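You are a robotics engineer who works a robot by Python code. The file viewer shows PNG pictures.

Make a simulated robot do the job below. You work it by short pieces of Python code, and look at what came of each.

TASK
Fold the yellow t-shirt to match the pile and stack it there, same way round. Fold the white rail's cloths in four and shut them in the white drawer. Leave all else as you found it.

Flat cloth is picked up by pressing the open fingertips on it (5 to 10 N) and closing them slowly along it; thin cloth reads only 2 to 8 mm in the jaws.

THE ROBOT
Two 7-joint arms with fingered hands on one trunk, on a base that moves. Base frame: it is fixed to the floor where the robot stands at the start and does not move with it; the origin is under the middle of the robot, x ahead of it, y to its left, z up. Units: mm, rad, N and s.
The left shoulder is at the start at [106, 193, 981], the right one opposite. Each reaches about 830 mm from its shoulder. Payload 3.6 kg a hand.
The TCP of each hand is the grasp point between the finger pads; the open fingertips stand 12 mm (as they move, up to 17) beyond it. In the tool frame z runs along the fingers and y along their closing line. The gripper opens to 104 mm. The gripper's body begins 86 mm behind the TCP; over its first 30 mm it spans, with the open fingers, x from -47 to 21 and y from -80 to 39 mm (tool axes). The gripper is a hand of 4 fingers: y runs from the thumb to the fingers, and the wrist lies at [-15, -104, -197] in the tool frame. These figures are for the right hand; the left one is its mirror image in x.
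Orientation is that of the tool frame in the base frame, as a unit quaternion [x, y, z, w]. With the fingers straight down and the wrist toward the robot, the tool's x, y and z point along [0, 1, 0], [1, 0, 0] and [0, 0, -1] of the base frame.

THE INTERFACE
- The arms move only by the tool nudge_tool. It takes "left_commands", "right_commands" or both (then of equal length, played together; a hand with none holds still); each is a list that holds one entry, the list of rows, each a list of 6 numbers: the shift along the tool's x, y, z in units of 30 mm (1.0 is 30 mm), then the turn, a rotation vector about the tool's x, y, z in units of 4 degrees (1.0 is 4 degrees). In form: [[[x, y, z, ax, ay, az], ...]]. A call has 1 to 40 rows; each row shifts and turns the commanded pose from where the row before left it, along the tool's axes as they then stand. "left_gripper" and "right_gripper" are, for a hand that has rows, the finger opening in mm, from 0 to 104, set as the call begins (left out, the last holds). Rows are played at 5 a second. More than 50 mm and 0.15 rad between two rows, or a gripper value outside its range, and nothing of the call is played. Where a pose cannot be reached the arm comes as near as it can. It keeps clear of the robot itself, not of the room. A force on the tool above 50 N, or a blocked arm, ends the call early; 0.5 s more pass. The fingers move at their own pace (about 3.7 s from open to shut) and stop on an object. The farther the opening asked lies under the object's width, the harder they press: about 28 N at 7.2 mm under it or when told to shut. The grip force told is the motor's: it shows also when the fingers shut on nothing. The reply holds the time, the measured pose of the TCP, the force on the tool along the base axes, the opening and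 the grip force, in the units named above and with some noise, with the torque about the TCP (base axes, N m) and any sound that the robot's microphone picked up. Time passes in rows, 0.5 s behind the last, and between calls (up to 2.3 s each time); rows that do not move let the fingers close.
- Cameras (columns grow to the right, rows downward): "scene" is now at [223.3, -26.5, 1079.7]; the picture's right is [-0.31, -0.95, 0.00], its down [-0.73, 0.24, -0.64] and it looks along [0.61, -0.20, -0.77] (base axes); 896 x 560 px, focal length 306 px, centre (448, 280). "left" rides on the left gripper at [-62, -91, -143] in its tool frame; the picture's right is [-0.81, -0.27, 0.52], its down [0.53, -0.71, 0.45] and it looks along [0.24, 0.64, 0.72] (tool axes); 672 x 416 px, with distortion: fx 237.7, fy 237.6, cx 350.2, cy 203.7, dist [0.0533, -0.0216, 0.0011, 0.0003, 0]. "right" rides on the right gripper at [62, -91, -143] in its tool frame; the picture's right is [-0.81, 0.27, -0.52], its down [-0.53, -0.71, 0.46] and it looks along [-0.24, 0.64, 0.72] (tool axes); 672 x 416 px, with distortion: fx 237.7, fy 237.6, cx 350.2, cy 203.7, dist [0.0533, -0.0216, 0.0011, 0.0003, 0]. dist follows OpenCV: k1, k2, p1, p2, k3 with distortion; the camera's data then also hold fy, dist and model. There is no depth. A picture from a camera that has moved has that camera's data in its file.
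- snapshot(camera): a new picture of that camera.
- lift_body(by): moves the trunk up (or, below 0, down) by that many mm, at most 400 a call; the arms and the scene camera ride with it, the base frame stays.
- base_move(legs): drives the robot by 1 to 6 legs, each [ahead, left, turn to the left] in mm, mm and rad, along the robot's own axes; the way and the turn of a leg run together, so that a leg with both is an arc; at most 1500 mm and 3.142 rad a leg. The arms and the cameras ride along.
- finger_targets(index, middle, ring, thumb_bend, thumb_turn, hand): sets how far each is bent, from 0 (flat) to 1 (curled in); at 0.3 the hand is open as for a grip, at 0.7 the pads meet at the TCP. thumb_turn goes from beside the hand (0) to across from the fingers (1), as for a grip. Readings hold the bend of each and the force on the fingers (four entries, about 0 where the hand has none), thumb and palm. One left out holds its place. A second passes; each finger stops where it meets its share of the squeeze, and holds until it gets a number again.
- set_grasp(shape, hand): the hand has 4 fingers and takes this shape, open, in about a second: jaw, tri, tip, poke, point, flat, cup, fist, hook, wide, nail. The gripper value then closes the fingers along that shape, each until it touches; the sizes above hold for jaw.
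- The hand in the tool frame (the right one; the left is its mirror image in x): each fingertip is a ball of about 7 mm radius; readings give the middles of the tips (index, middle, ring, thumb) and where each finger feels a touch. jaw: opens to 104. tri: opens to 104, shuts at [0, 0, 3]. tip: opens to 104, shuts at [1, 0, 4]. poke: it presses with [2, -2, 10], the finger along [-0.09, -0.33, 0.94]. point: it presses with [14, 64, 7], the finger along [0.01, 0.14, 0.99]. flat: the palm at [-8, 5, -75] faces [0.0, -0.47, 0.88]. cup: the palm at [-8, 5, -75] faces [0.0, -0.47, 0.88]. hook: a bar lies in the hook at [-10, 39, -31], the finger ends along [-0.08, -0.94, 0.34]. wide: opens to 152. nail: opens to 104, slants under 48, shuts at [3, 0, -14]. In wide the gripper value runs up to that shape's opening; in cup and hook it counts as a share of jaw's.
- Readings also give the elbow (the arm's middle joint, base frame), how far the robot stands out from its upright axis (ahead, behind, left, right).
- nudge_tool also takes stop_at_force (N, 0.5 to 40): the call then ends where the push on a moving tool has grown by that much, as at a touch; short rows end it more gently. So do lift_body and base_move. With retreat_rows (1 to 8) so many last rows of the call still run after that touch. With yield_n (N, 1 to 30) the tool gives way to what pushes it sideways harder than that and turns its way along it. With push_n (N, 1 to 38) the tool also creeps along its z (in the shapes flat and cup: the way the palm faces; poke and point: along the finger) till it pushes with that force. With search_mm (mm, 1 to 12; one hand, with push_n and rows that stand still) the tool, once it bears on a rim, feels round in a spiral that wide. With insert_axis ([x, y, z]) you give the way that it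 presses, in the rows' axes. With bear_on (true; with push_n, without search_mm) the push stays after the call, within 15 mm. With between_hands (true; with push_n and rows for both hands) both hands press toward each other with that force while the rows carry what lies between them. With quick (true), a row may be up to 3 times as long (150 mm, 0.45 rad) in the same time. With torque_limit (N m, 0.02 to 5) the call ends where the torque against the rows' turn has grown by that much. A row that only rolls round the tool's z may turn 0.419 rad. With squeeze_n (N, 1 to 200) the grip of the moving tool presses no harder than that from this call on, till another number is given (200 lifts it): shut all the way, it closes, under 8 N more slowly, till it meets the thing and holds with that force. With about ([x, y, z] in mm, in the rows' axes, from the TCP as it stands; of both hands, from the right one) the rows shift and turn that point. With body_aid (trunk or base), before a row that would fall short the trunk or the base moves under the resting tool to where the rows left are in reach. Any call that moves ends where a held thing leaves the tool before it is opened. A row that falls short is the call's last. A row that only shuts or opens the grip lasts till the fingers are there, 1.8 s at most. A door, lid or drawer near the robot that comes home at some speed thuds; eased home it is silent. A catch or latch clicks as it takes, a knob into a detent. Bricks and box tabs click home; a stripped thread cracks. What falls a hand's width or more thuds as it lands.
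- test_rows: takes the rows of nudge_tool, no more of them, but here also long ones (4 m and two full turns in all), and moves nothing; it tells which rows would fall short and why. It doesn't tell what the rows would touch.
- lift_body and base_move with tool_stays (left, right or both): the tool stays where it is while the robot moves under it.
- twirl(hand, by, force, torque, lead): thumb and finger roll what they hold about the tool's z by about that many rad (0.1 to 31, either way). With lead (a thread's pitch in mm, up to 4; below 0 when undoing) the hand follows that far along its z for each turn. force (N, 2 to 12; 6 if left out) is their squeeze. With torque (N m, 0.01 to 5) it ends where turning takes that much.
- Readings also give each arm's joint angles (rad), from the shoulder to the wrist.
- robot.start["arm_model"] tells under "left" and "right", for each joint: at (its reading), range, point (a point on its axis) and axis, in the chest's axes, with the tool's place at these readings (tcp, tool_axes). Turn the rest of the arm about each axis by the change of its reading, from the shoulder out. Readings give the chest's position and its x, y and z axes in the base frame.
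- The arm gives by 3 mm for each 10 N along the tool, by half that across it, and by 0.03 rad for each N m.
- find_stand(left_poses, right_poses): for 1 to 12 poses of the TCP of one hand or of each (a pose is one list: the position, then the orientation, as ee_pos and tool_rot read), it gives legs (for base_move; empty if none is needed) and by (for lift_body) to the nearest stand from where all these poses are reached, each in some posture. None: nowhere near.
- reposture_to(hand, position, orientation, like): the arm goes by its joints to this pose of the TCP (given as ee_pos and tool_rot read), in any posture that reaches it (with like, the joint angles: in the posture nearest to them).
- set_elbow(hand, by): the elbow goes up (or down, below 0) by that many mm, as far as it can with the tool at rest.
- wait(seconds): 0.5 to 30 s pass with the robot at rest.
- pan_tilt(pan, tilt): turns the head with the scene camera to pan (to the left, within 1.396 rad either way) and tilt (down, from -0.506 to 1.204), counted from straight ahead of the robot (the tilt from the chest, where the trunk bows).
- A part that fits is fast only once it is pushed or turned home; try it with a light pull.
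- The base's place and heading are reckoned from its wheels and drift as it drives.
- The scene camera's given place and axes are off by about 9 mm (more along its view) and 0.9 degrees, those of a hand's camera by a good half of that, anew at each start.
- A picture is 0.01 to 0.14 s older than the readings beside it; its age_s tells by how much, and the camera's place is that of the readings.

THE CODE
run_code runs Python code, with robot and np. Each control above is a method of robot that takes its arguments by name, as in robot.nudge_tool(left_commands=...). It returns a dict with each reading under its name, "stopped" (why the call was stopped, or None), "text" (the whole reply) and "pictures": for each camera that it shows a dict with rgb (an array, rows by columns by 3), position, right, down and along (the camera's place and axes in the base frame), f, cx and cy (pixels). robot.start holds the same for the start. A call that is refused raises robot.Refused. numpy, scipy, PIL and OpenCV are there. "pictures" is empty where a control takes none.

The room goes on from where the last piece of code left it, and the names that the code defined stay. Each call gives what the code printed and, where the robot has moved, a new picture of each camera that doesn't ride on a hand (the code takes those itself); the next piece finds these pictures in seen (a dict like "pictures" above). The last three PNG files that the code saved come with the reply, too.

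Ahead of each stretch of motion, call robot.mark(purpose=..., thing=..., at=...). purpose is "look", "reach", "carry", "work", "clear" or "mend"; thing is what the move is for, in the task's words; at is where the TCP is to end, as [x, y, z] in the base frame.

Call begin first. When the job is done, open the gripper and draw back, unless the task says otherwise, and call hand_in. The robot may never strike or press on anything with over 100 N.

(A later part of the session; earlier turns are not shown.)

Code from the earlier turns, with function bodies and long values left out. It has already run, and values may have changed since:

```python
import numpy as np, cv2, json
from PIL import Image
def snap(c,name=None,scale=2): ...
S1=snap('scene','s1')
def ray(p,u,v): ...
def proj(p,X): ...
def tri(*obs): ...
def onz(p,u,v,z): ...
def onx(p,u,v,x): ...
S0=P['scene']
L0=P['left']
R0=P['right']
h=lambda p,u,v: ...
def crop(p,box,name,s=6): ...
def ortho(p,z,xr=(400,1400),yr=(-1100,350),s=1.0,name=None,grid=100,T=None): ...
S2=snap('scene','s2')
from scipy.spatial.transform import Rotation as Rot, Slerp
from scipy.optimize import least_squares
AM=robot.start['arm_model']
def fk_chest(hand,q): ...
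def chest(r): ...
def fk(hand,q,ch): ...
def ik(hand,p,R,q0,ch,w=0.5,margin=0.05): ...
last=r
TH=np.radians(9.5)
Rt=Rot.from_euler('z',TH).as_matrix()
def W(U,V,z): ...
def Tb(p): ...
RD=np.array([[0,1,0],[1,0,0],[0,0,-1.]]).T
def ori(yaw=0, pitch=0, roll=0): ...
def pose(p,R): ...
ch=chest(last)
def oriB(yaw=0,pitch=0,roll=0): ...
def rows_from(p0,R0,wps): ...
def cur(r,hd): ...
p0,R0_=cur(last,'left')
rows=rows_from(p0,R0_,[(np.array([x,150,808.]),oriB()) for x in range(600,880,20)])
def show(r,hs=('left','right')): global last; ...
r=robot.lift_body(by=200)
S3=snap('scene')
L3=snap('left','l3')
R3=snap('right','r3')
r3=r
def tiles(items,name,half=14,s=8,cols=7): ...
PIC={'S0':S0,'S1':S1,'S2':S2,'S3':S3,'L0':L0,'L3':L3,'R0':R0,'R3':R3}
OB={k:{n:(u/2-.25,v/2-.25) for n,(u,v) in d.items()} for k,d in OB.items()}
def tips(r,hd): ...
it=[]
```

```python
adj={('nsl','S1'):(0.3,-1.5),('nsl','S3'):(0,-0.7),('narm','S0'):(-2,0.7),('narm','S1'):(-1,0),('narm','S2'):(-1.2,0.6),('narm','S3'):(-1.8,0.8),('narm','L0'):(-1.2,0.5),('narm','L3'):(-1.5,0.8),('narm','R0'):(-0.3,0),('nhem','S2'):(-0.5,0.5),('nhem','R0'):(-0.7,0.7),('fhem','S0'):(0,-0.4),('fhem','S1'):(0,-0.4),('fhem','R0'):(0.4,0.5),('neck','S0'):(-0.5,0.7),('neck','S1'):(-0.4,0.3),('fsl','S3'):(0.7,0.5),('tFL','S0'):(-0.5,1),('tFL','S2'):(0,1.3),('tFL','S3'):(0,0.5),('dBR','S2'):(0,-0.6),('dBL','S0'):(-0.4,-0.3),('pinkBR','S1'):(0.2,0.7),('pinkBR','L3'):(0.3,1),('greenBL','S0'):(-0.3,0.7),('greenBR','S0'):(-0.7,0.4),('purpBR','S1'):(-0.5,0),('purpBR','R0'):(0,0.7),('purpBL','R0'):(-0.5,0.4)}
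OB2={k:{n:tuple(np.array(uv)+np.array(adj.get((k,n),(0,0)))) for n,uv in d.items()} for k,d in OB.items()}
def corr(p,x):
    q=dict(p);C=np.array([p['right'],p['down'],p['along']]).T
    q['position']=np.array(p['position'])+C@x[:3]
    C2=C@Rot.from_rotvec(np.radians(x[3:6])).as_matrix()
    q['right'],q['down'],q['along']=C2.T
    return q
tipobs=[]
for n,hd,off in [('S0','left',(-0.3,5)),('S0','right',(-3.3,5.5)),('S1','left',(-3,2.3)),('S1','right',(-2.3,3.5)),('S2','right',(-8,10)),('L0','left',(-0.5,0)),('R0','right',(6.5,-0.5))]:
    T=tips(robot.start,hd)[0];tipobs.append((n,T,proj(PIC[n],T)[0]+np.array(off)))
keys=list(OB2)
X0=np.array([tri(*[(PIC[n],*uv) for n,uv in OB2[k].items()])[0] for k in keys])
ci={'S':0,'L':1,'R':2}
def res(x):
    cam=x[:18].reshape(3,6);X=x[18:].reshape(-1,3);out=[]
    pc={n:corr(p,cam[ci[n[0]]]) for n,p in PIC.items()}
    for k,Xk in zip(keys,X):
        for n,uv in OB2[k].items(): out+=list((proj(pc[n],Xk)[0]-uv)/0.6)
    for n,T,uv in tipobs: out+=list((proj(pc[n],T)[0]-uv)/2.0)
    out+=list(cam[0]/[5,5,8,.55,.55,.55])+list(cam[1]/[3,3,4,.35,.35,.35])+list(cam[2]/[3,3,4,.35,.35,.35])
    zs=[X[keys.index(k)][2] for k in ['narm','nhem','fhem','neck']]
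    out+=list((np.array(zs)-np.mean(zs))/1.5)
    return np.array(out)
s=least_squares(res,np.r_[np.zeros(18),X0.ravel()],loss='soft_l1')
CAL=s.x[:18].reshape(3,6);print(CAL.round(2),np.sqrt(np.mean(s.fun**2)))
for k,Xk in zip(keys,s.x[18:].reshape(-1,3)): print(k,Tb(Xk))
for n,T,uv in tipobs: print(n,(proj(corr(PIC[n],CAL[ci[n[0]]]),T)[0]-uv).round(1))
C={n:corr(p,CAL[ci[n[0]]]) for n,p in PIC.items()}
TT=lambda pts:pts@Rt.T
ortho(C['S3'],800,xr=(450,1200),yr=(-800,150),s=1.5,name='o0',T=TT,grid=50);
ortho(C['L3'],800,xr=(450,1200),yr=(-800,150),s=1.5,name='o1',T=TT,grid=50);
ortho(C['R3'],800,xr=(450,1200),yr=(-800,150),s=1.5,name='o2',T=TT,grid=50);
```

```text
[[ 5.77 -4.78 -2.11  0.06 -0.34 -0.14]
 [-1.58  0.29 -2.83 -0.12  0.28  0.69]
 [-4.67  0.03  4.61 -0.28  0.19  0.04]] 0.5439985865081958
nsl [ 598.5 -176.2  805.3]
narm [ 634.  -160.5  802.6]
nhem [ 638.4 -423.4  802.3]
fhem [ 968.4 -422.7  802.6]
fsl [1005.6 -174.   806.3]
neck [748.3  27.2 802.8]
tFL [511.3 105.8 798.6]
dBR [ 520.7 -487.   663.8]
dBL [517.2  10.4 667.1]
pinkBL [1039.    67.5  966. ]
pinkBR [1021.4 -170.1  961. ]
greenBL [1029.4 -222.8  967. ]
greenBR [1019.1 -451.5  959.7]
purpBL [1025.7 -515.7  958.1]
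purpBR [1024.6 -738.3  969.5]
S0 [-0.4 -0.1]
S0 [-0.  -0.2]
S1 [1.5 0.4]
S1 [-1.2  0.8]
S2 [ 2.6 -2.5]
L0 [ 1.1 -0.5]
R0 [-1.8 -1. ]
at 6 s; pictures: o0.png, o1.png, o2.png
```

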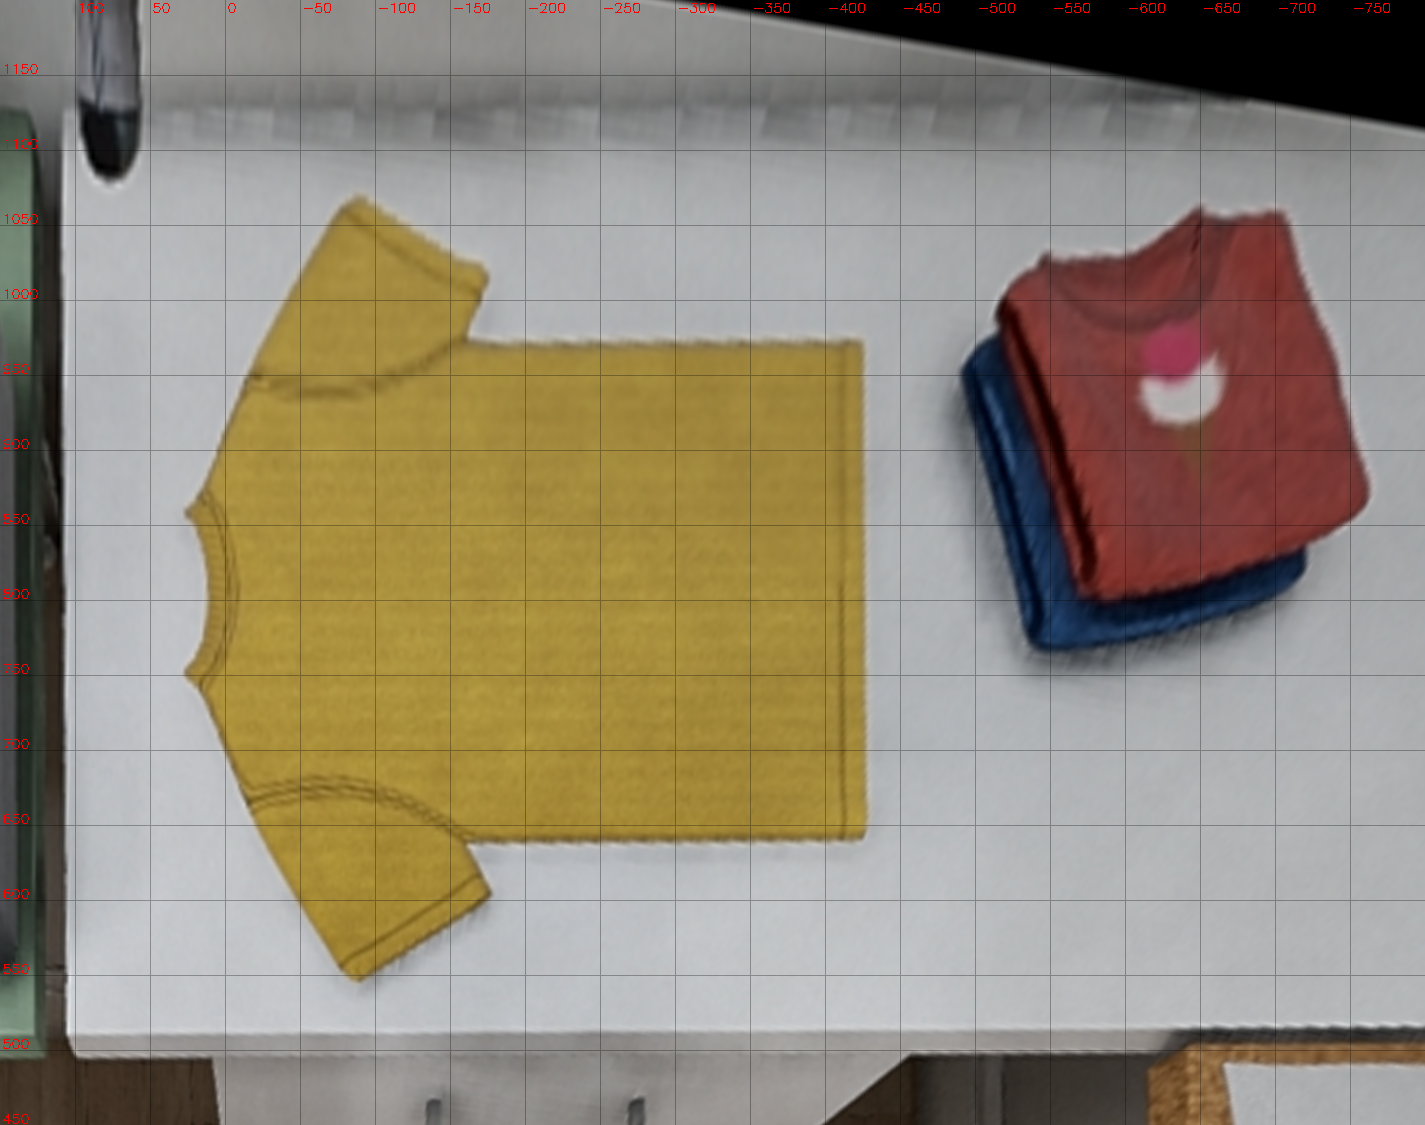

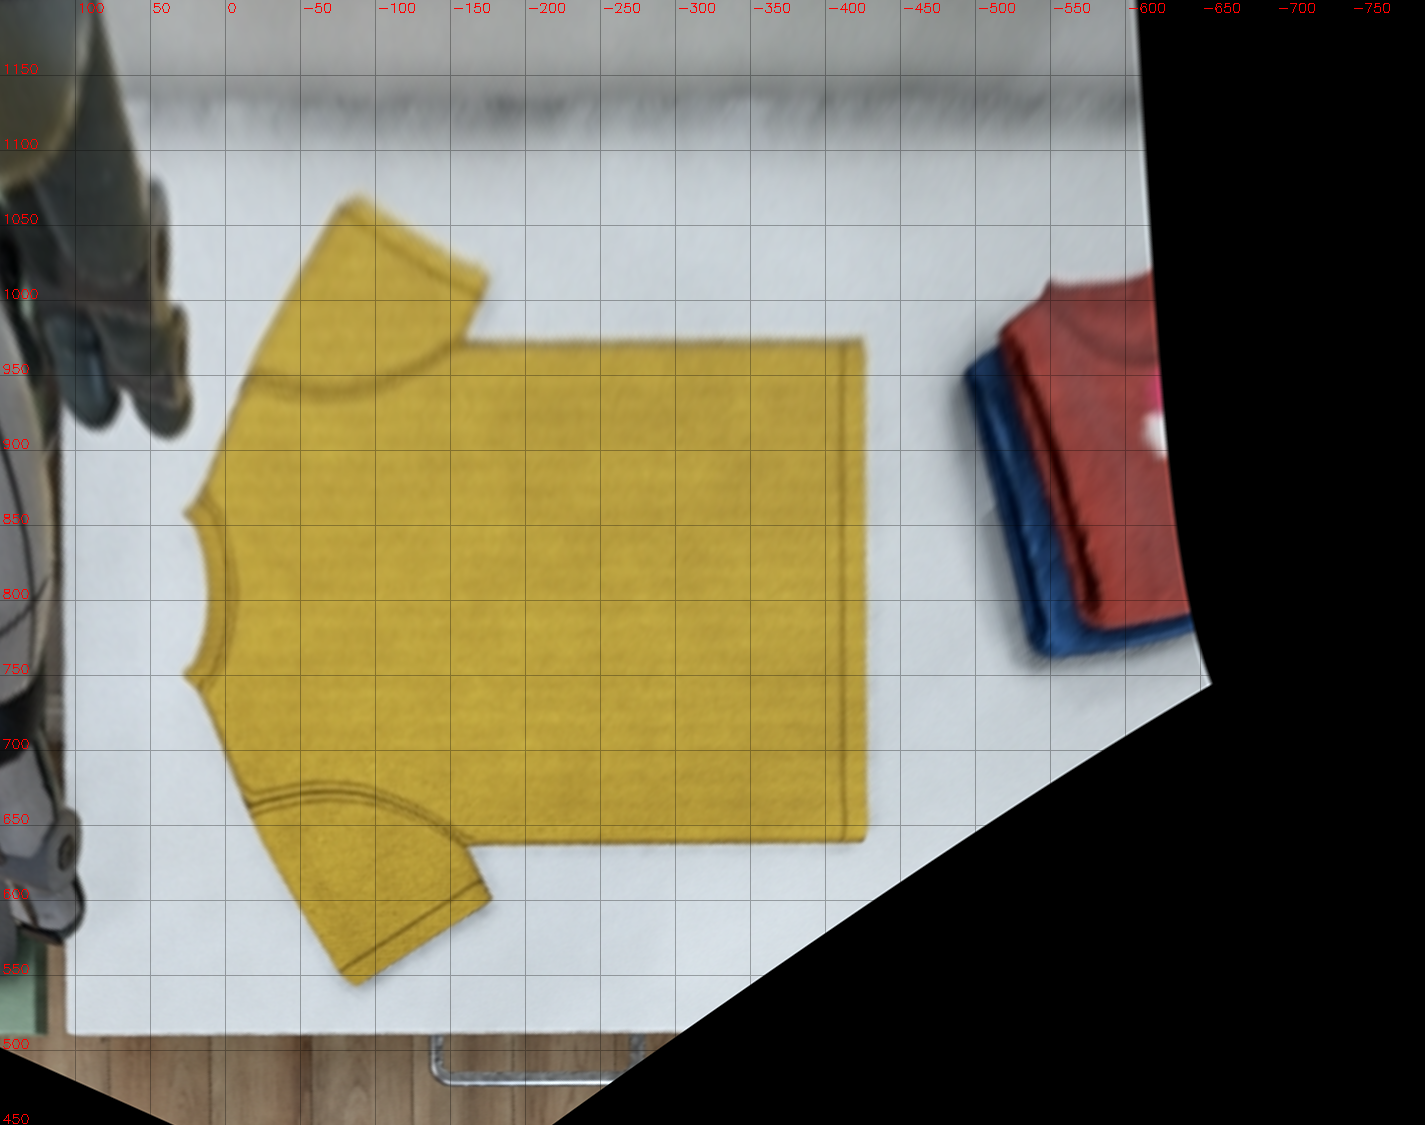

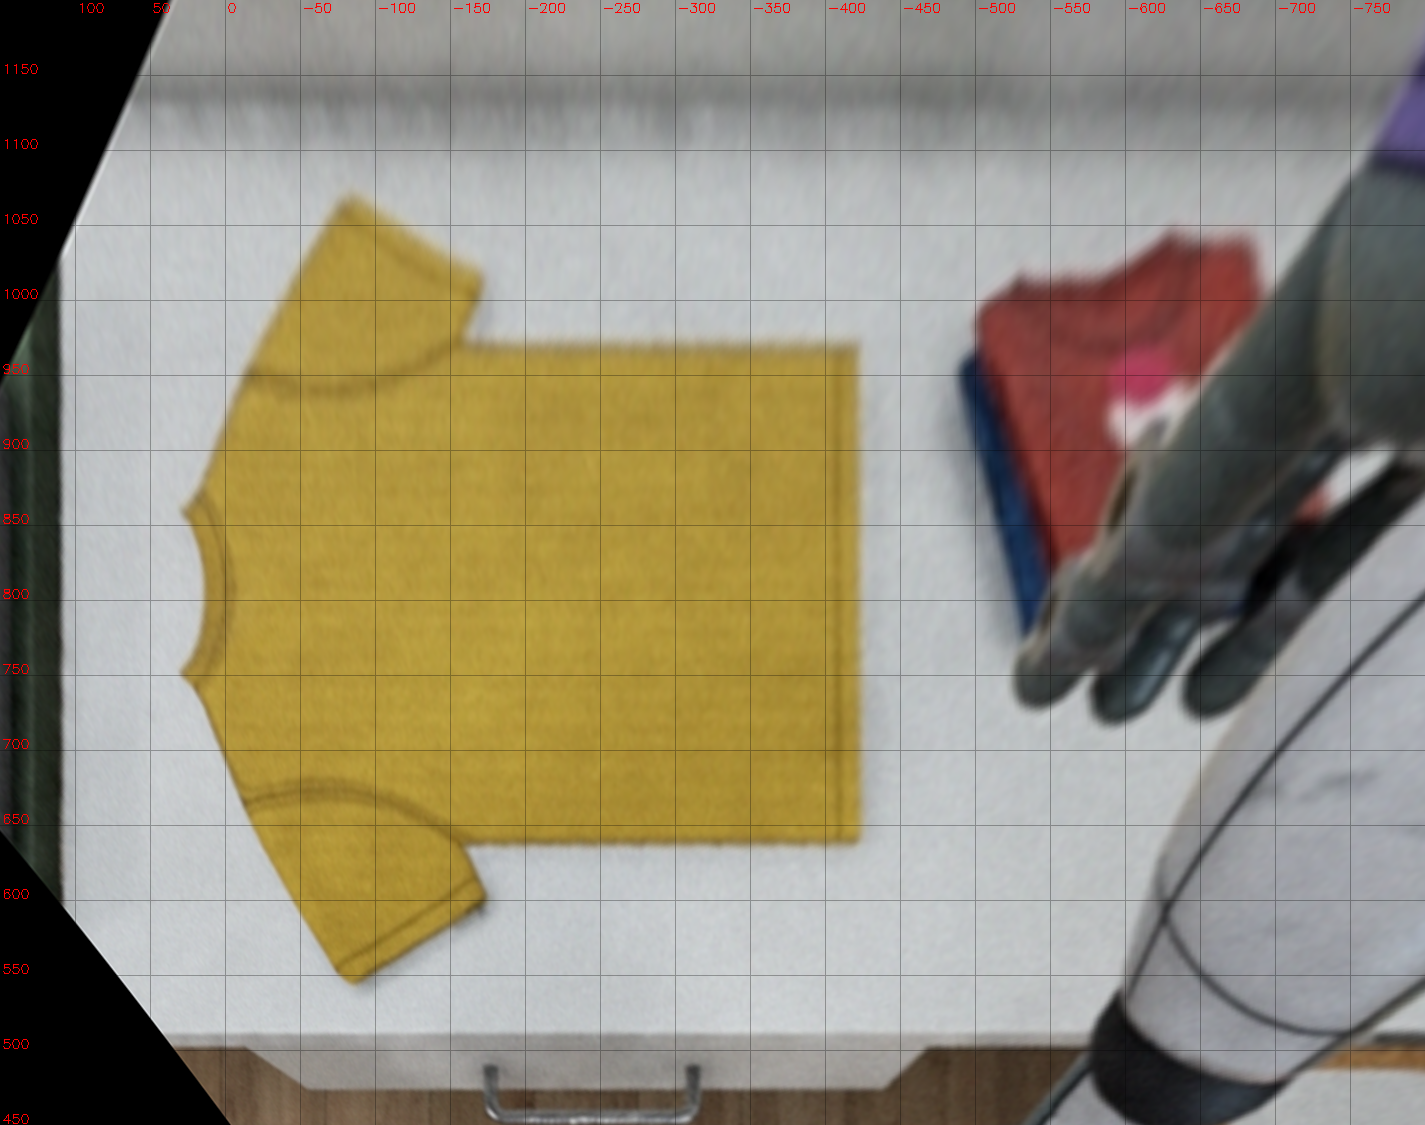

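```python
def cen(p,box,fn):
    a=p['rgb'].astype(float)[box[1]:box[3],box[0]:box[2]];m=fn(a);yy,xx=np.nonzero(m);return xx.mean()+box[0],yy.mean()+box[1],m.sum()
mag=lambda a:(a[...,0]>150)&(a[...,2]>a[...,1]+22)&(a[...,0]>a[...,1]+70)
o=[]
for n,box in [('S0',(490,65,540,95)),('S1',(505,285,545,312)),('S3',(615,25,655,55)),('R0',(425,100,455,130)),('R3',(375,148,400,165))]:
    c=cen(C[n],box,mag);print(n,c);o.append((C[n],c[0],c[1]))
X,e=tri(*o);print(Tb(X),e)
zp=X[2]
a=ortho(C['S3'],zp,xr=(720,1040),yr=(-780,-450),s=2,T=TT,grid=50)
b=ortho(C['S1'],zp,xr=(720,1040),yr=(-780,-450),s=2,T=TT,grid=50)
Image.fromarray(np.hstack([a,b])).save('o0.png')
def chest_at(U,V,hd=0,r=None):
    r=r or last
    c,Cm=chest(r);bx,by,bh=r['robot x, y, heading']
    Rb=Rot.from_euler('z',bh).as_matrix();Rn=Rot.from_euler('z',TH+np.radians(hd)).as_matrix()
    return Rn@Rb.T@(c-np.array([bx,by,0]))+W(U,V,0),Rn@Rb.T@Cm
chs=chest_at(0,0)
for yaw,pitch in [(0,0),(0,20),(0,-20),(-30,0),(-45,0)]:
  for y in [150]:
    q=np.array(last['left_joint angles']);out=[]
    for x in range(800,150,-40):
        q,ep,er=ik('left',W(x,y,810.),ori(yaw,pitch),q,chs)
        out.append((x,round(ep)))
    print(yaw,pitch,y,out)
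```

```text
S0 (np.float64(508.88235294117646), np.float64(77.3529411764706), np.int64(17))
S1 (np.float64(520.5), np.float64(297.5), np.int64(14))
S3 (np.float64(628.8222222222222), np.float64(36.24444444444444), np.int64(45))
R0 (np.float64(437.3478260869565), np.float64(110.52173913043478), np.int64(23))
R3 (np.float64(387.4782608695652), np.float64(157.3913043478261), np.int64(23))
[ 898.6 -584.1  836.5] [0.8, 1.2, 1.2, 1.2, 1.1]
0 0 150 [(800, 29), (760, 4), (720, 18), (680, 38), (640, 57), (600, 74), (560, 91), (520, 107), (480, 124), (440, 140), (400, 157), (360, 173), (320, 190), (280, 205), (240, 219), (200, 55), (160, 48)]
0 20 150 [(800, 1), (760, 0), (720, 0), (680, 0), (640, 0), (600, 0), (560, 0), (520, 0), (480, 0), (440, 0), (400, 0), (360, 4), (320, 16), (280, 21), (240, 20), (200, 17), (160, 11)]
0 -20 150 [(800, 59), (760, 37), (720, 16), (680, 2), (640, 20), (600, 38), (560, 55), (520, 72), (480, 89), (440, 106), (400, 123), (360, 140), (320, 158), (280, 174), (240, 191), (200, 206), (160, 220)]
-30 0 150 [(800, 39), (760, 15), (720, 6), (680, 25), (640, 44), (600, 61), (560, 77), (520, 94), (480, 110), (440, 126), (400, 143), (360, 159), (320, 174), (280, 188), (240, 200), (200, 207), (160, 215)]
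-45 0 150 [(800, 48), (760, 25), (720, 4), (680, 0), (640, 0), (600, 0), (560, 0), (520, 0), (480, 0), (440, 0), (400, 0), (360, 0), (320, 0), (280, 17), (240, 31), (200, 40), (160, 44)]
at 6 s; pictures: o0.png
```

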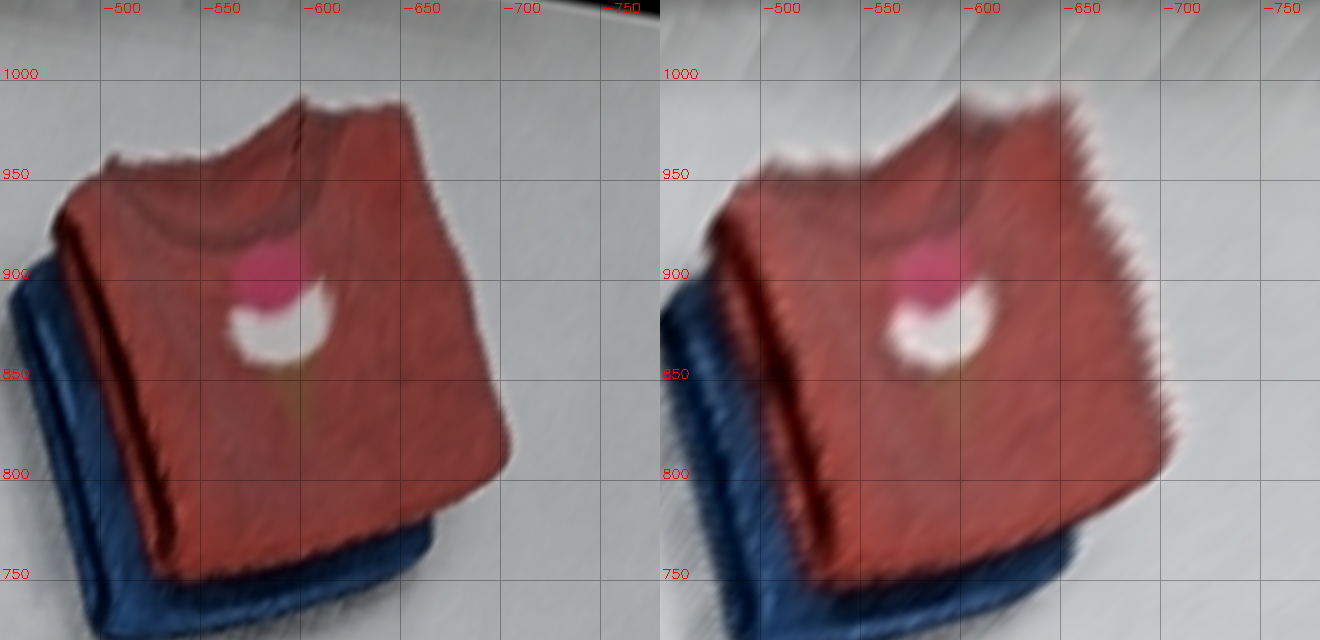

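```python
def interp(a,b,n):
    (p0,R0),(p1,R1)=a,b
    sl=Slerp([0,1],Rot.from_matrix([R0,R1]))
    return [(np.array(p0)+(np.array(p1)-np.array(p0))*t,sl(t).as_matrix()) for t in np.linspace(0,1,n+1)[1:]]
for yaw,pitch in [(0,0),(-20,0),(0,15)]:
    p0,Rr=cur(last,'left')
    w=interp((p0,Rr),(np.array([550,150,810.]),oriB(yaw,pitch)),6)+[(np.array([x,150,810.]),oriB(yaw,pitch)) for x in range(530,200,-20)]
    print(yaw,pitch,'in:',robot.test_rows(left_commands=[rows_from(p0,Rr,w)])['text'].split('\n')[0][:200])
    w=interp((p0,Rr),(np.array([550,150,810.]),oriB(yaw,pitch)),6)+[(np.array([x,150,810.]),oriB(yaw,pitch)) for x in range(570,900,20)]
    print(yaw,pitch,'out:',robot.test_rows(left_commands=[rows_from(p0,Rr,w)])['text'].split('\n')[0][:200])
for yaw,pitch in [(0,0),(20,0),(0,15)]:
    p0,Rr=cur(last,'right')
    w=interp((p0,Rr),(np.array([550,-150,810.]),oriB(yaw,pitch)),6)+[(np.array([x,-150,810.]),oriB(yaw,pitch)) for x in range(530,200,-20)]
    print(yaw,pitch,'R in:',robot.test_rows(right_commands=[rows_from(p0,Rr,w)])['text'].split('\n')[0][:200])
    w=interp((p0,Rr),(np.array([550,-150,810.]),oriB(yaw,pitch)),6)+[(np.array([x,-150,810.]),oriB(yaw,pitch)) for x in range(570,900,20)]
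    print(yaw,pitch,'R out:',robot.test_rows(right_commands=[rows_from(p0,Rr,w)])['text'].split('\n')[0][:200])
```

```text
0 0 in: left hand would fall short: row 17, 18, 19, 20, 21, 22, 23 (row 17: joint 4 at its end (1 is at the shoulder); short by 16.0 mm and 0.0 rad; the last pose is in reach with the trunk moved by 100.0 mm;
0 0 out: left hand would fall short: row 17, 18, 19, 20, 21, 22, 23 (row 17: the arm is stretched; short by 19.0 mm and 0.0 rad; no clear posture reaches the last pose from here; it does with the base 200.0 mm
-20 0 in: left hand would fall short: row 17, 18, 19, 20, 21, 22, 23 (row 17: joint 4 at its end (1 is at the shoulder); short by 6.0 mm and 0.0 rad; the last pose is in reach with the trunk moved by 100.0 mm; 
-20 0 out: left hand would fall short: row 16, 17, 18, 19, 20, 21, 22, 23 (row 16: the arm is stretched; short by 10.0 mm and 0.0 rad; no clear posture reaches the last pose from here; it does with the base 200.
0 15 in: left hand would fall short: row 17, 18, 19, 20, 21, 22, 23 (row 17: joint 4 at its end (1 is at the shoulder); short by 21.0 mm and 0.0 rad; the last pose is in reach with the trunk moved by 50.0 mm; 
0 15 out: left hand would fall short: row 19, 20, 21, 22, 23 (row 19: the arm is stretched; short by 22.0 mm and 0.0 rad; no clear posture reaches the last pose from here; it does with the base 100.0 mm ahead a
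0 0 R in: right hand would fall short: row 17, 18, 19, 20, 21, 22, 23 (row 17: joint 4 at its end (1 is at the shoulder); short by 15.0 mm and 0.0 rad; the last pose is in reach with the trunk moved by 100.0 mm
0 0 R out: right hand would fall short: row 11, 12, 13, 14, 15, 16, 17, 18, 19, 20, 21, 22, 23 (row 11: joint 1, 2 at its end (1 is at the shoulder); short by 18.0 mm and 0.0 rad; no clear posture reaches the la
20 0 R in: right hand would fall short: row 17, 18, 19, 20, 21, 22, 23 (row 17: joint 4 at its end (1 is at the shoulder); short by 6.0 mm and 0.0 rad; the last pose is in reach with the trunk moved by 100.0 mm;
20 0 R out: right hand would fall short: row 12, 13, 14, 15, 16, 17, 18, 19, 20, 21, 22, 23 (row 12: joint 1, 2 at its end (1 is at the shoulder); short by 21.0 mm and 0.0 rad; no clear posture reaches the last p
0 15 R in: right hand would fall short: row 17, 18, 19, 20, 21, 22, 23 (row 17: joint 1, 4 at its end (1 is at the shoulder); short by 20.0 mm and 0.0 rad; the last pose is in reach with the trunk moved by 50.0 
0 15 R out: right hand would fall short: row 12, 13, 14, 15, 16, 17, 18, 19, 20, 21, 22, 23 (row 12: joint 1, 2 at its end (1 is at the shoulder); short by 21.0 mm and 0.0 rad; no clear posture reaches the last p
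at 6 s; pictures: scene
```

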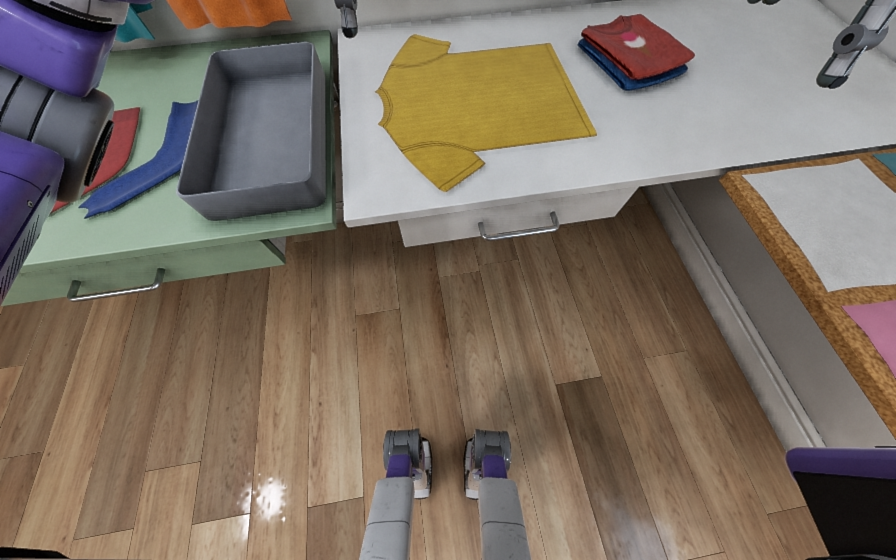

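```python
OFF=np.zeros(3)  # correction odometry->table frame (dU,dV,dtheta)
def Rtab(): return Rot.from_euler('z',TH-OFF[2]).as_matrix()
def W(U,V,z): return Rtab()@(np.array([U,V,z],float)-np.array([OFF[0],OFF[1],0]))
def Tb(p): return (Rtab().T@np.array(p,float)+np.array([OFF[0],OFF[1],0])).round(1)
def TT(pts): return (pts-np.array([OFF[0],OFF[1],0]))@Rtab().T
def ori(yaw=0,pitch=0,roll=0):
    return Rtab()@Rot.from_euler('z',yaw,degrees=True).as_matrix()@RD@Rot.from_euler('x',-pitch,degrees=True).as_matrix()@Rot.from_euler('y',roll,degrees=True).as_matrix()
def leg_to(U,V,hd=0):
    bx,by,bh=last['robot x, y, heading']
    Cm=np.array(last['chest axes']);bh=np.arctan2(-Cm[1][0],Cm[1][1])
    d=W(U,V,0)[:2]-np.array([bx,by]);th=TH-OFF[2]+np.radians(hd)-bh
    a=bh+th/2;k=np.sinc(th/2/np.pi)
    return [float((np.cos(a)*d[0]+np.sin(a)*d[1])/k),float((-np.sin(a)*d[0]+np.cos(a)*d[1])/k),float(th)]
def csnap(c,name=None,scale=2):
    return corr(snap(c,name,scale),CAL[{'scene':0,'left':1,'right':2}[c]])
robot.mark(purpose="reach", thing="yellow t-shirt", at=[805,-23,1090])
lg=leg_to(215,-250);print(lg)
r=robot.base_move(legs=[lg]);show(r)
r=robot.pan_tilt(pan=0.0,tilt=0.9);last=r
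print(Tb(list(r['robot x, y, heading'][:2])+[0]))
S4=csnap('scene');L4=csnap('left','l');R4=csnap('right','r')
ortho(S4,801,xr=(450,1200),yr=(-800,150),s=1.5,name='o0',T=TT,grid=50);
```

```text
[237.65236908573115, -231.50247334510806, 0.16580627893946132]
stopped: None t 8.9
left T [ 792.5 -161.2 1092. ] F [0.0, 0.1, -0.1] open 103.7 grip 0.2 ff [0.0, 0.0, 0.0, 0.1, 0.0, 0.0] elbow [ 572.    55.5 1115. ] q [1.766, 0.452, -0.803, 1.775, 0.791, -1.88, 0.862]
right T [ 668.9 -544.9 1118.8] F [0.0, -0.4, -0.5] open 103.7 grip 0.0 ff [0.1, 0.0, 0.0, 0.1, 0.1, 0.1] elbow [ 320.1 -716.7 1329. ] q [0.419, 2.061, 0.302, 2.169, 1.646, -0.984, 0.827]
   trunk travel left (down, up): [-410.0, 126.0]
   robot x, y, heading: [249.8, -209.7, 0.152]
   stands out: [650.0, 260.0, 380.0, 540.0]
   chest position: [307.0, -204.8, 1186.0]
   chest axes: [[0.8761, 0.1408, -0.4612], [-0.1586, 0.9873, 0.0002], [0.4553, 0.073, 0.8873]]
   head pan, tilt: [0.0, 1.152]
[ 211.9 -248.2    0. ]
at 10 s; pictures: scene, l.png, r.png, o0.png
```

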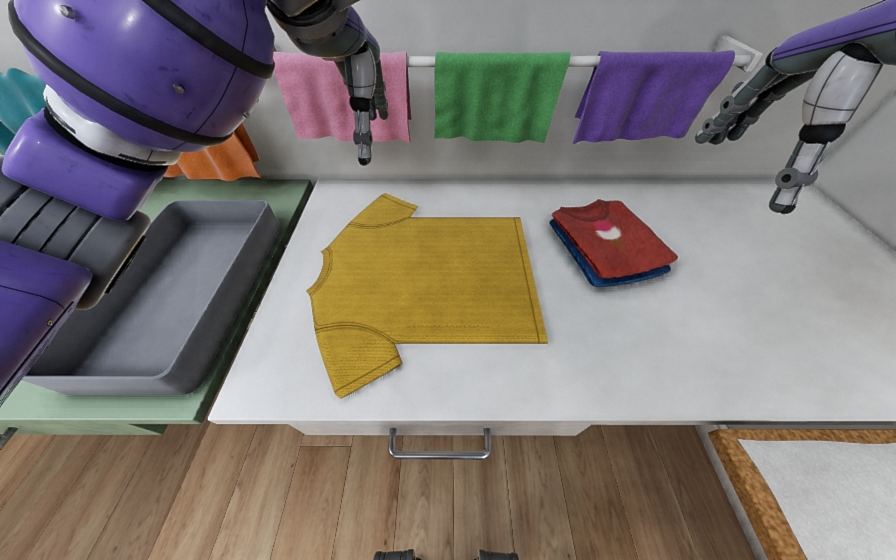

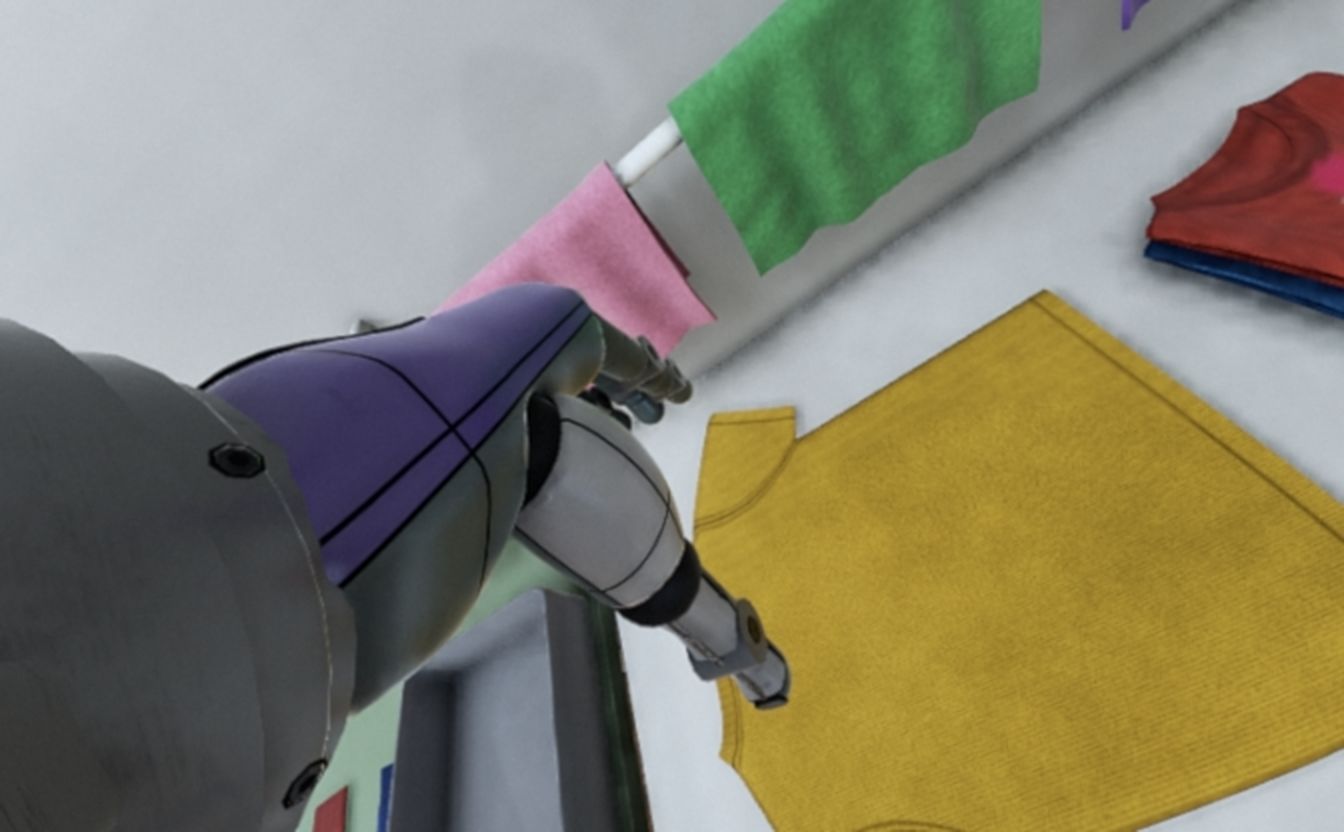

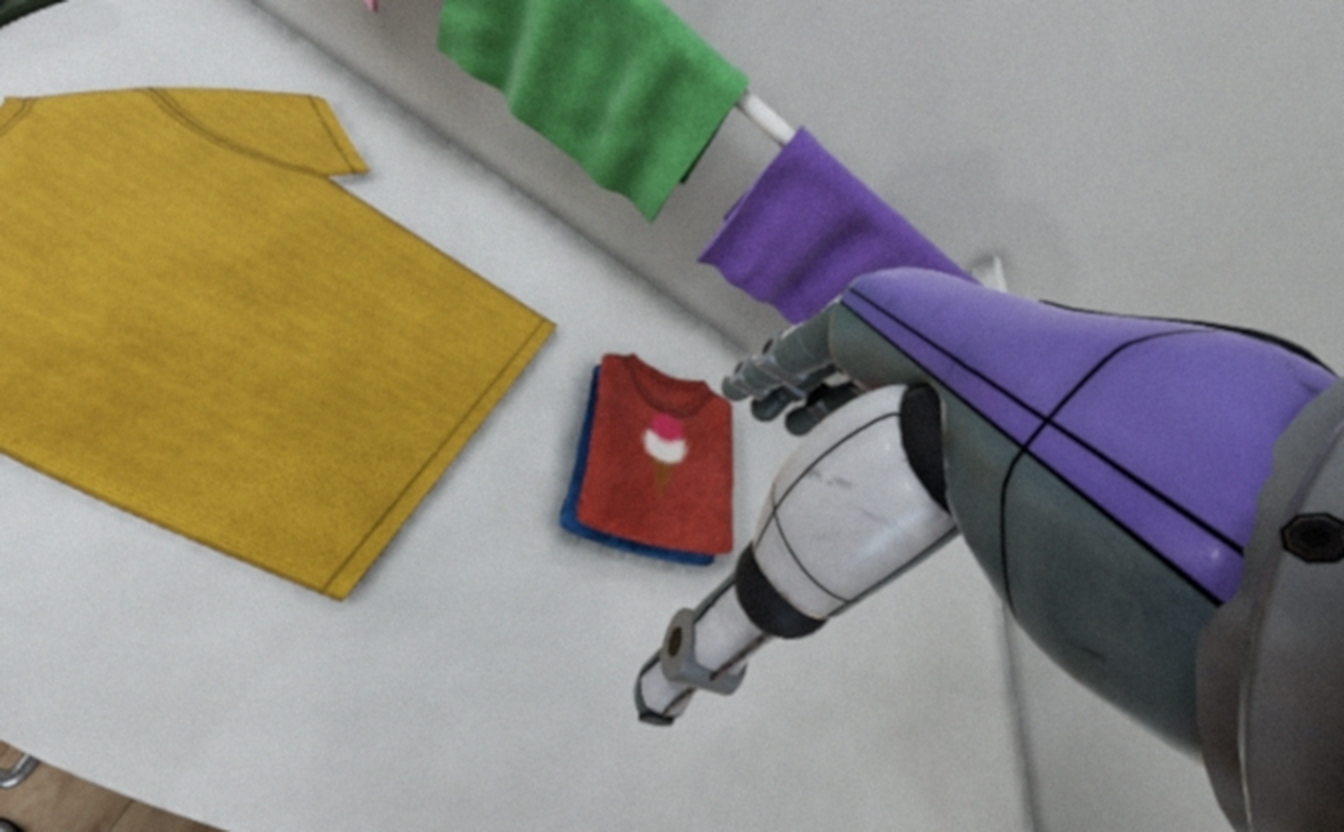

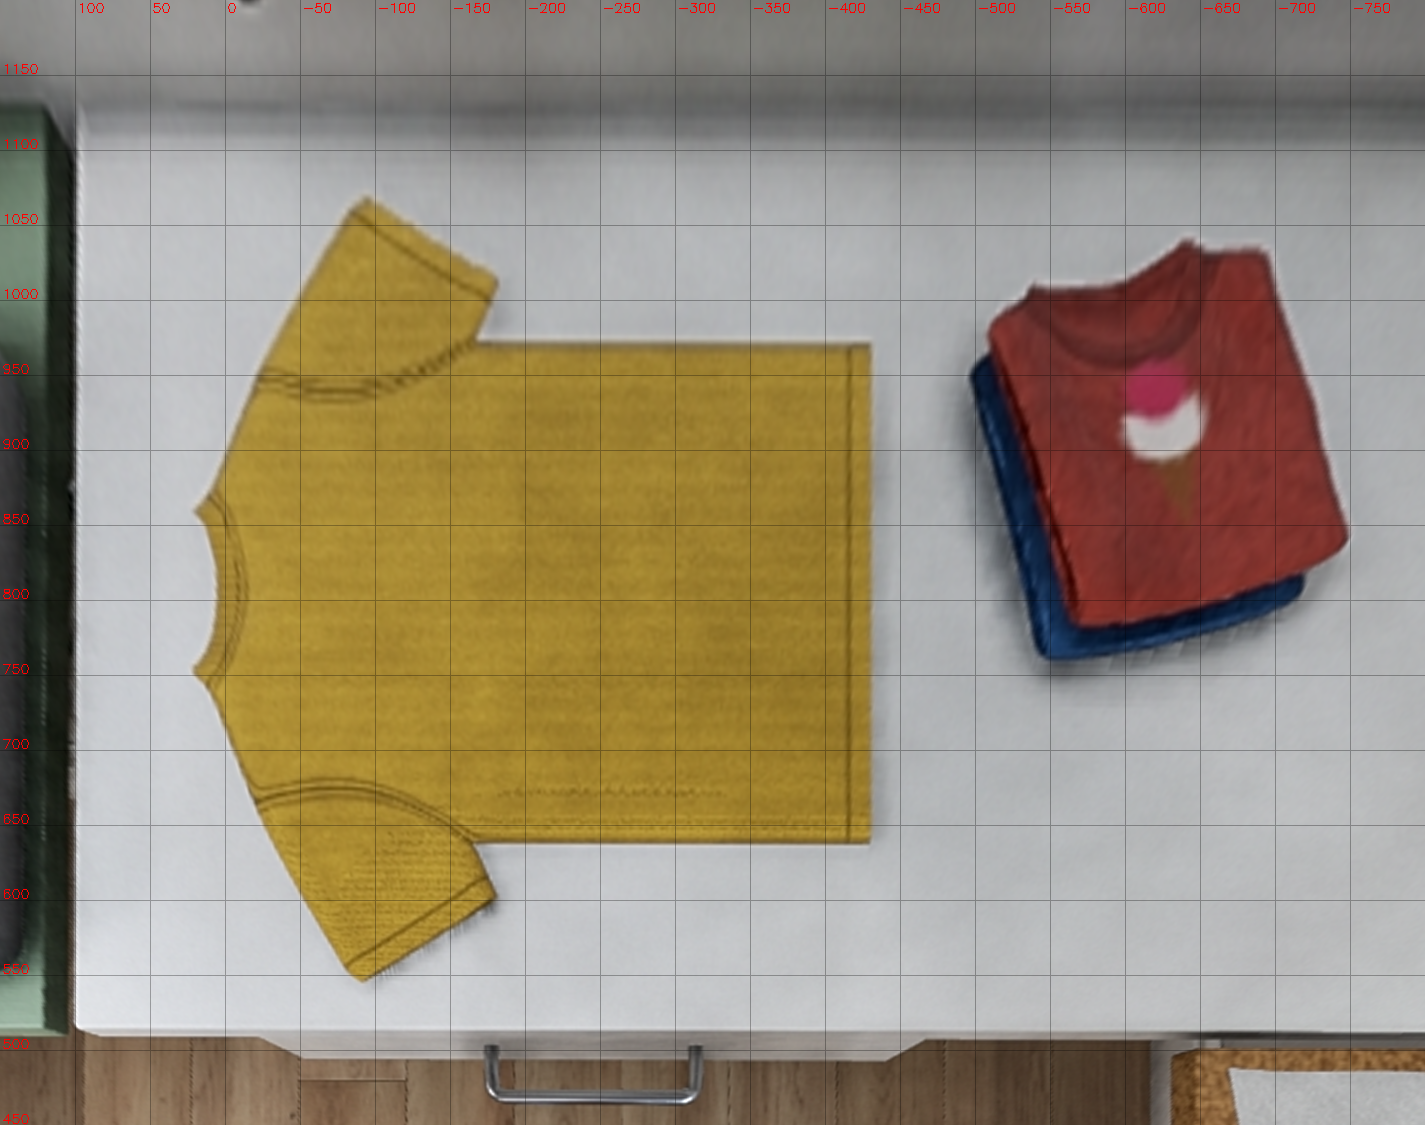

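```python
rng=np.random.default_rng(0)
def margin(hd,q):
    rg=np.array(AM[hd]['range']);return np.minimum(q-rg[:,0],rg[:,1]-q)
def iks(hd,p,R,ch,n=25):
    rg=np.array(AM[hd]['range']);sol=[]
    for i in range(n):
        q0=rg[:,0]+(rg[:,1]-rg[:,0])*rng.uniform(0.15,0.85,7)
        q,ep,er=ik(hd,p,R,q0,ch,w=0.3,margin=0.01)
        if ep<1.5 and er<0.01: sol.append(q)
    return sol
def bestq(hd,p,R,ch,q0):
    rg=np.array(AM[hd]['range']);mid=rg.mean(1);hw=(rg[:,1]-rg[:,0])/2
    def f(q):
        pp,RR,_,_=fk(hd,q,ch)
        return np.r_[pp-p,200*Rot.from_matrix(RR@R.T).as_rotvec(),1.5*((q-mid)/hw)**3]
    s=least_squares(f,np.clip(q0,rg[:,0]+.02,rg[:,1]-.02),bounds=(rg[:,0]+.01,rg[:,1]-.01),max_nfev=200)
    e=f(s.x);return s.x,np.linalg.norm(e[:3]),np.linalg.norm(e[3:6])/200
ch=chest(last);qs=np.array([1.2,0.9,-0.5,1.8,1.0,-1.6,0.8])
for hd,pts in [('left',[(570,-92,812),(700,-92,930),(830,-92,825)]),('right',[(650,-395,860),(650,-395,812),(760,-395,825),(950,-395,812)])]:
    for pt in pts:
        q,ep,er=bestq(hd,W(*pt),ori(),ch,qs);print(hd,pt,q.round(2),round(ep,1),round(er,3),'elbow',Tb(fk(hd,q,ch)[2][3]),margin(hd,q).min().round(2))
def test(L=None,R=None):
    kw={}
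    if L is not None: kw['left_commands']=[rows_from(*cur(last,'left'),L)]
    if R is not None: kw['right_commands']=[rows_from(*cur(last,'right'),R)]
    t=robot.test_rows(**kw)['text'];return '\n'.join(l for l in t.split('\n') if 'fingertips' not in l)
def poly(hd,pts,ns):
    a=cur(last,hd);out=[]
    for b,n in zip(pts,ns): out+=interp(a,b,n);a=b
    return out
Lw=poly('left',[(W(570,-92,860),ori()),(W(570,-92,812),ori()),(W(700,-92,930),ori()),(W(830,-92,825),ori())],[10,2,5,5])
Rw=poly('right',[(W(650,-395,860),ori()),(W(650,-395,812),ori()),(W(700,-395,850),ori()),(W(760,-395,825),ori())],[10,2,5,5])
print(test(Lw,Rw))
```

```text
left (570, -92, 812) [ 0.85  1.04 -1.08  2.5   0.15 -1.45  1.31] 0.0 0.0 elbow [ 366.9  195.1 1013.1] 0.01
left (700, -92, 930) [ 1.77  1.   -1.43  2.25  0.77 -1.39  1.29] 0.0 0.0 elbow [ 475.   186.2 1126.9] 0.26
left (830, -92, 825) [ 1.46  0.68 -1.2   1.58  0.62 -1.13  0.94] 0.0 0.0 elbow [ 509.6  114.8 1041.3] 0.88
right (650, -395, 860) [ 1.48  0.96 -1.41  2.34  0.49 -1.43  1.4 ] 0.0 0.0 elbow [ 456.6 -685.2 1071.1] 0.17
right (650, -395, 812) [ 1.22  0.91 -1.28  2.25  0.33 -1.38  1.31] 0.0 0.0 elbow [ 433.4 -676.4 1025.9] 0.26
right (760, -395, 825) [ 1.43  0.77 -1.28  1.87  0.53 -1.24  1.14] 0.0 0.0 elbow [ 486.4 -644.1 1042.2] 0.64
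right (950, -395, 812) [ 1.62  0.22 -1.13  0.67  0.76 -0.86  0.5 ] 0.0 0.0 elbow [ 572.3 -490.9 1059.9] 0.63
left hand would fall short: row 8, 9, 10 (row 8: joint 4 at its end (1 is at the shoulder); short by 12.0 mm and 0.0 rad; another posture of the arm reaches the last pose; with body_aid the robot looks for a place from which the rows are in reach)
at 10 s; pictures: scene
```

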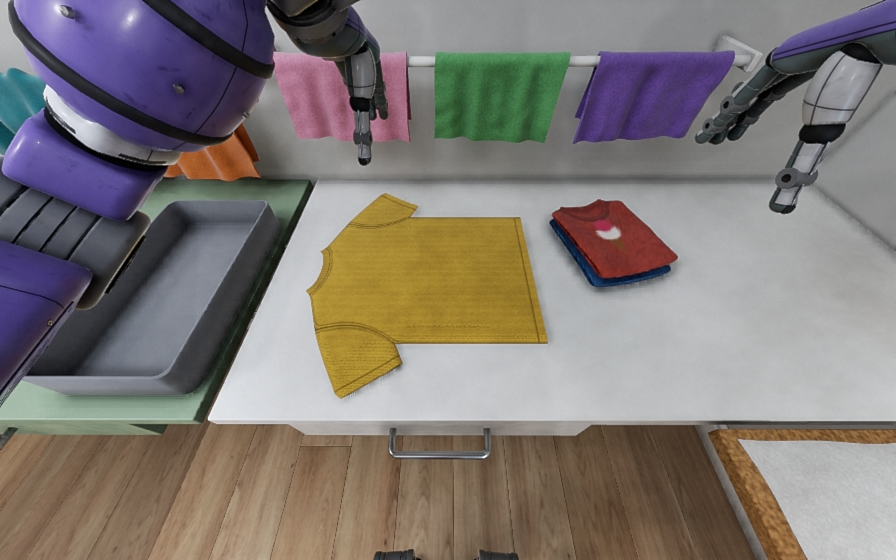

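```python
from scipy.interpolate import CubicSpline, PchipInterpolator
def spline(hd,keys,n,start=None,ease=True):
    # keys: list of (U,V,z,yaw,pitch,roll); smooth path from the current pose
    p0,R0=start or cur(last,hd)
    Ps=[p0]+[W(*k[:3]) for k in keys];Rs=[R0]+[ori(*k[3:]) for k in keys]
    d=[max(np.linalg.norm(Ps[i+1]-Ps[i]),250*Rot.from_matrix(Rs[i].T@Rs[i+1]).magnitude(),1e-3) for i in range(len(keys))]
    t=np.r_[0,np.cumsum(d)];t/=t[-1]
    f=PchipInterpolator(t,np.array(Ps));sl=Slerp(t,Rot.from_matrix(Rs))
    s=np.linspace(0,1,n+1)[1:]
    if ease: s=0.5*s+0.5*(1-np.cos(np.pi*s))/2
    s=np.clip(s,0,1)
    return [(f(x),sl(x).as_matrix()) for x in s]
for yaw in [30,15,0]:
    Lw=spline('left',[(660,-115,900,yaw*0.7),(574,-103,835,yaw)],14)
    Lw+=spline('left',[(574,-103,812,yaw),(584,-97,812,yaw),(620,-97,875,yaw*0.6),(710,-97,915,0),(790,-97,880,-yaw*0.6),(835,-97,825,-yaw)],20,start=Lw[-1])
    print(yaw,test(Lw))
Rw=spline('right',[(652,-395,835,0)],14)
Rw+=spline('right',[(652,-395,812,0),(700,-395,850,0),(760,-395,825,0),(950,-395,812,0)],20,start=Rw[-1])
print(test(None,Rw))
```

```text
30 every row is in reach
15 left hand would fall short: row 14 (row 14: joint 4 at its end (1 is at the shoulder); short by 8.0 mm and 0.0 rad; another posture of the arm reaches the last pose; with body_aid the robot looks for a place from which the rows are in reach)
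0 left hand would fall short: row 13, 14 (row 13: joint 4 at its end (1 is at the shoulder); short by 5.0 mm and 0.0 rad; another posture of the arm reaches the last pose; with body_aid the robot looks for a place from which the rows are in reach)
right hand would fall short: row 28, 29, 30, 31, 32, 33, 34 (row 28: joint 1, 2 at its end (1 is at the shoulder); short by 20.0 mm and 0.0 rad; another posture of the arm reaches the last pose; with body_aid the robot looks for a place from which the rows are in reach)
at 10 s; pictures: scene
```

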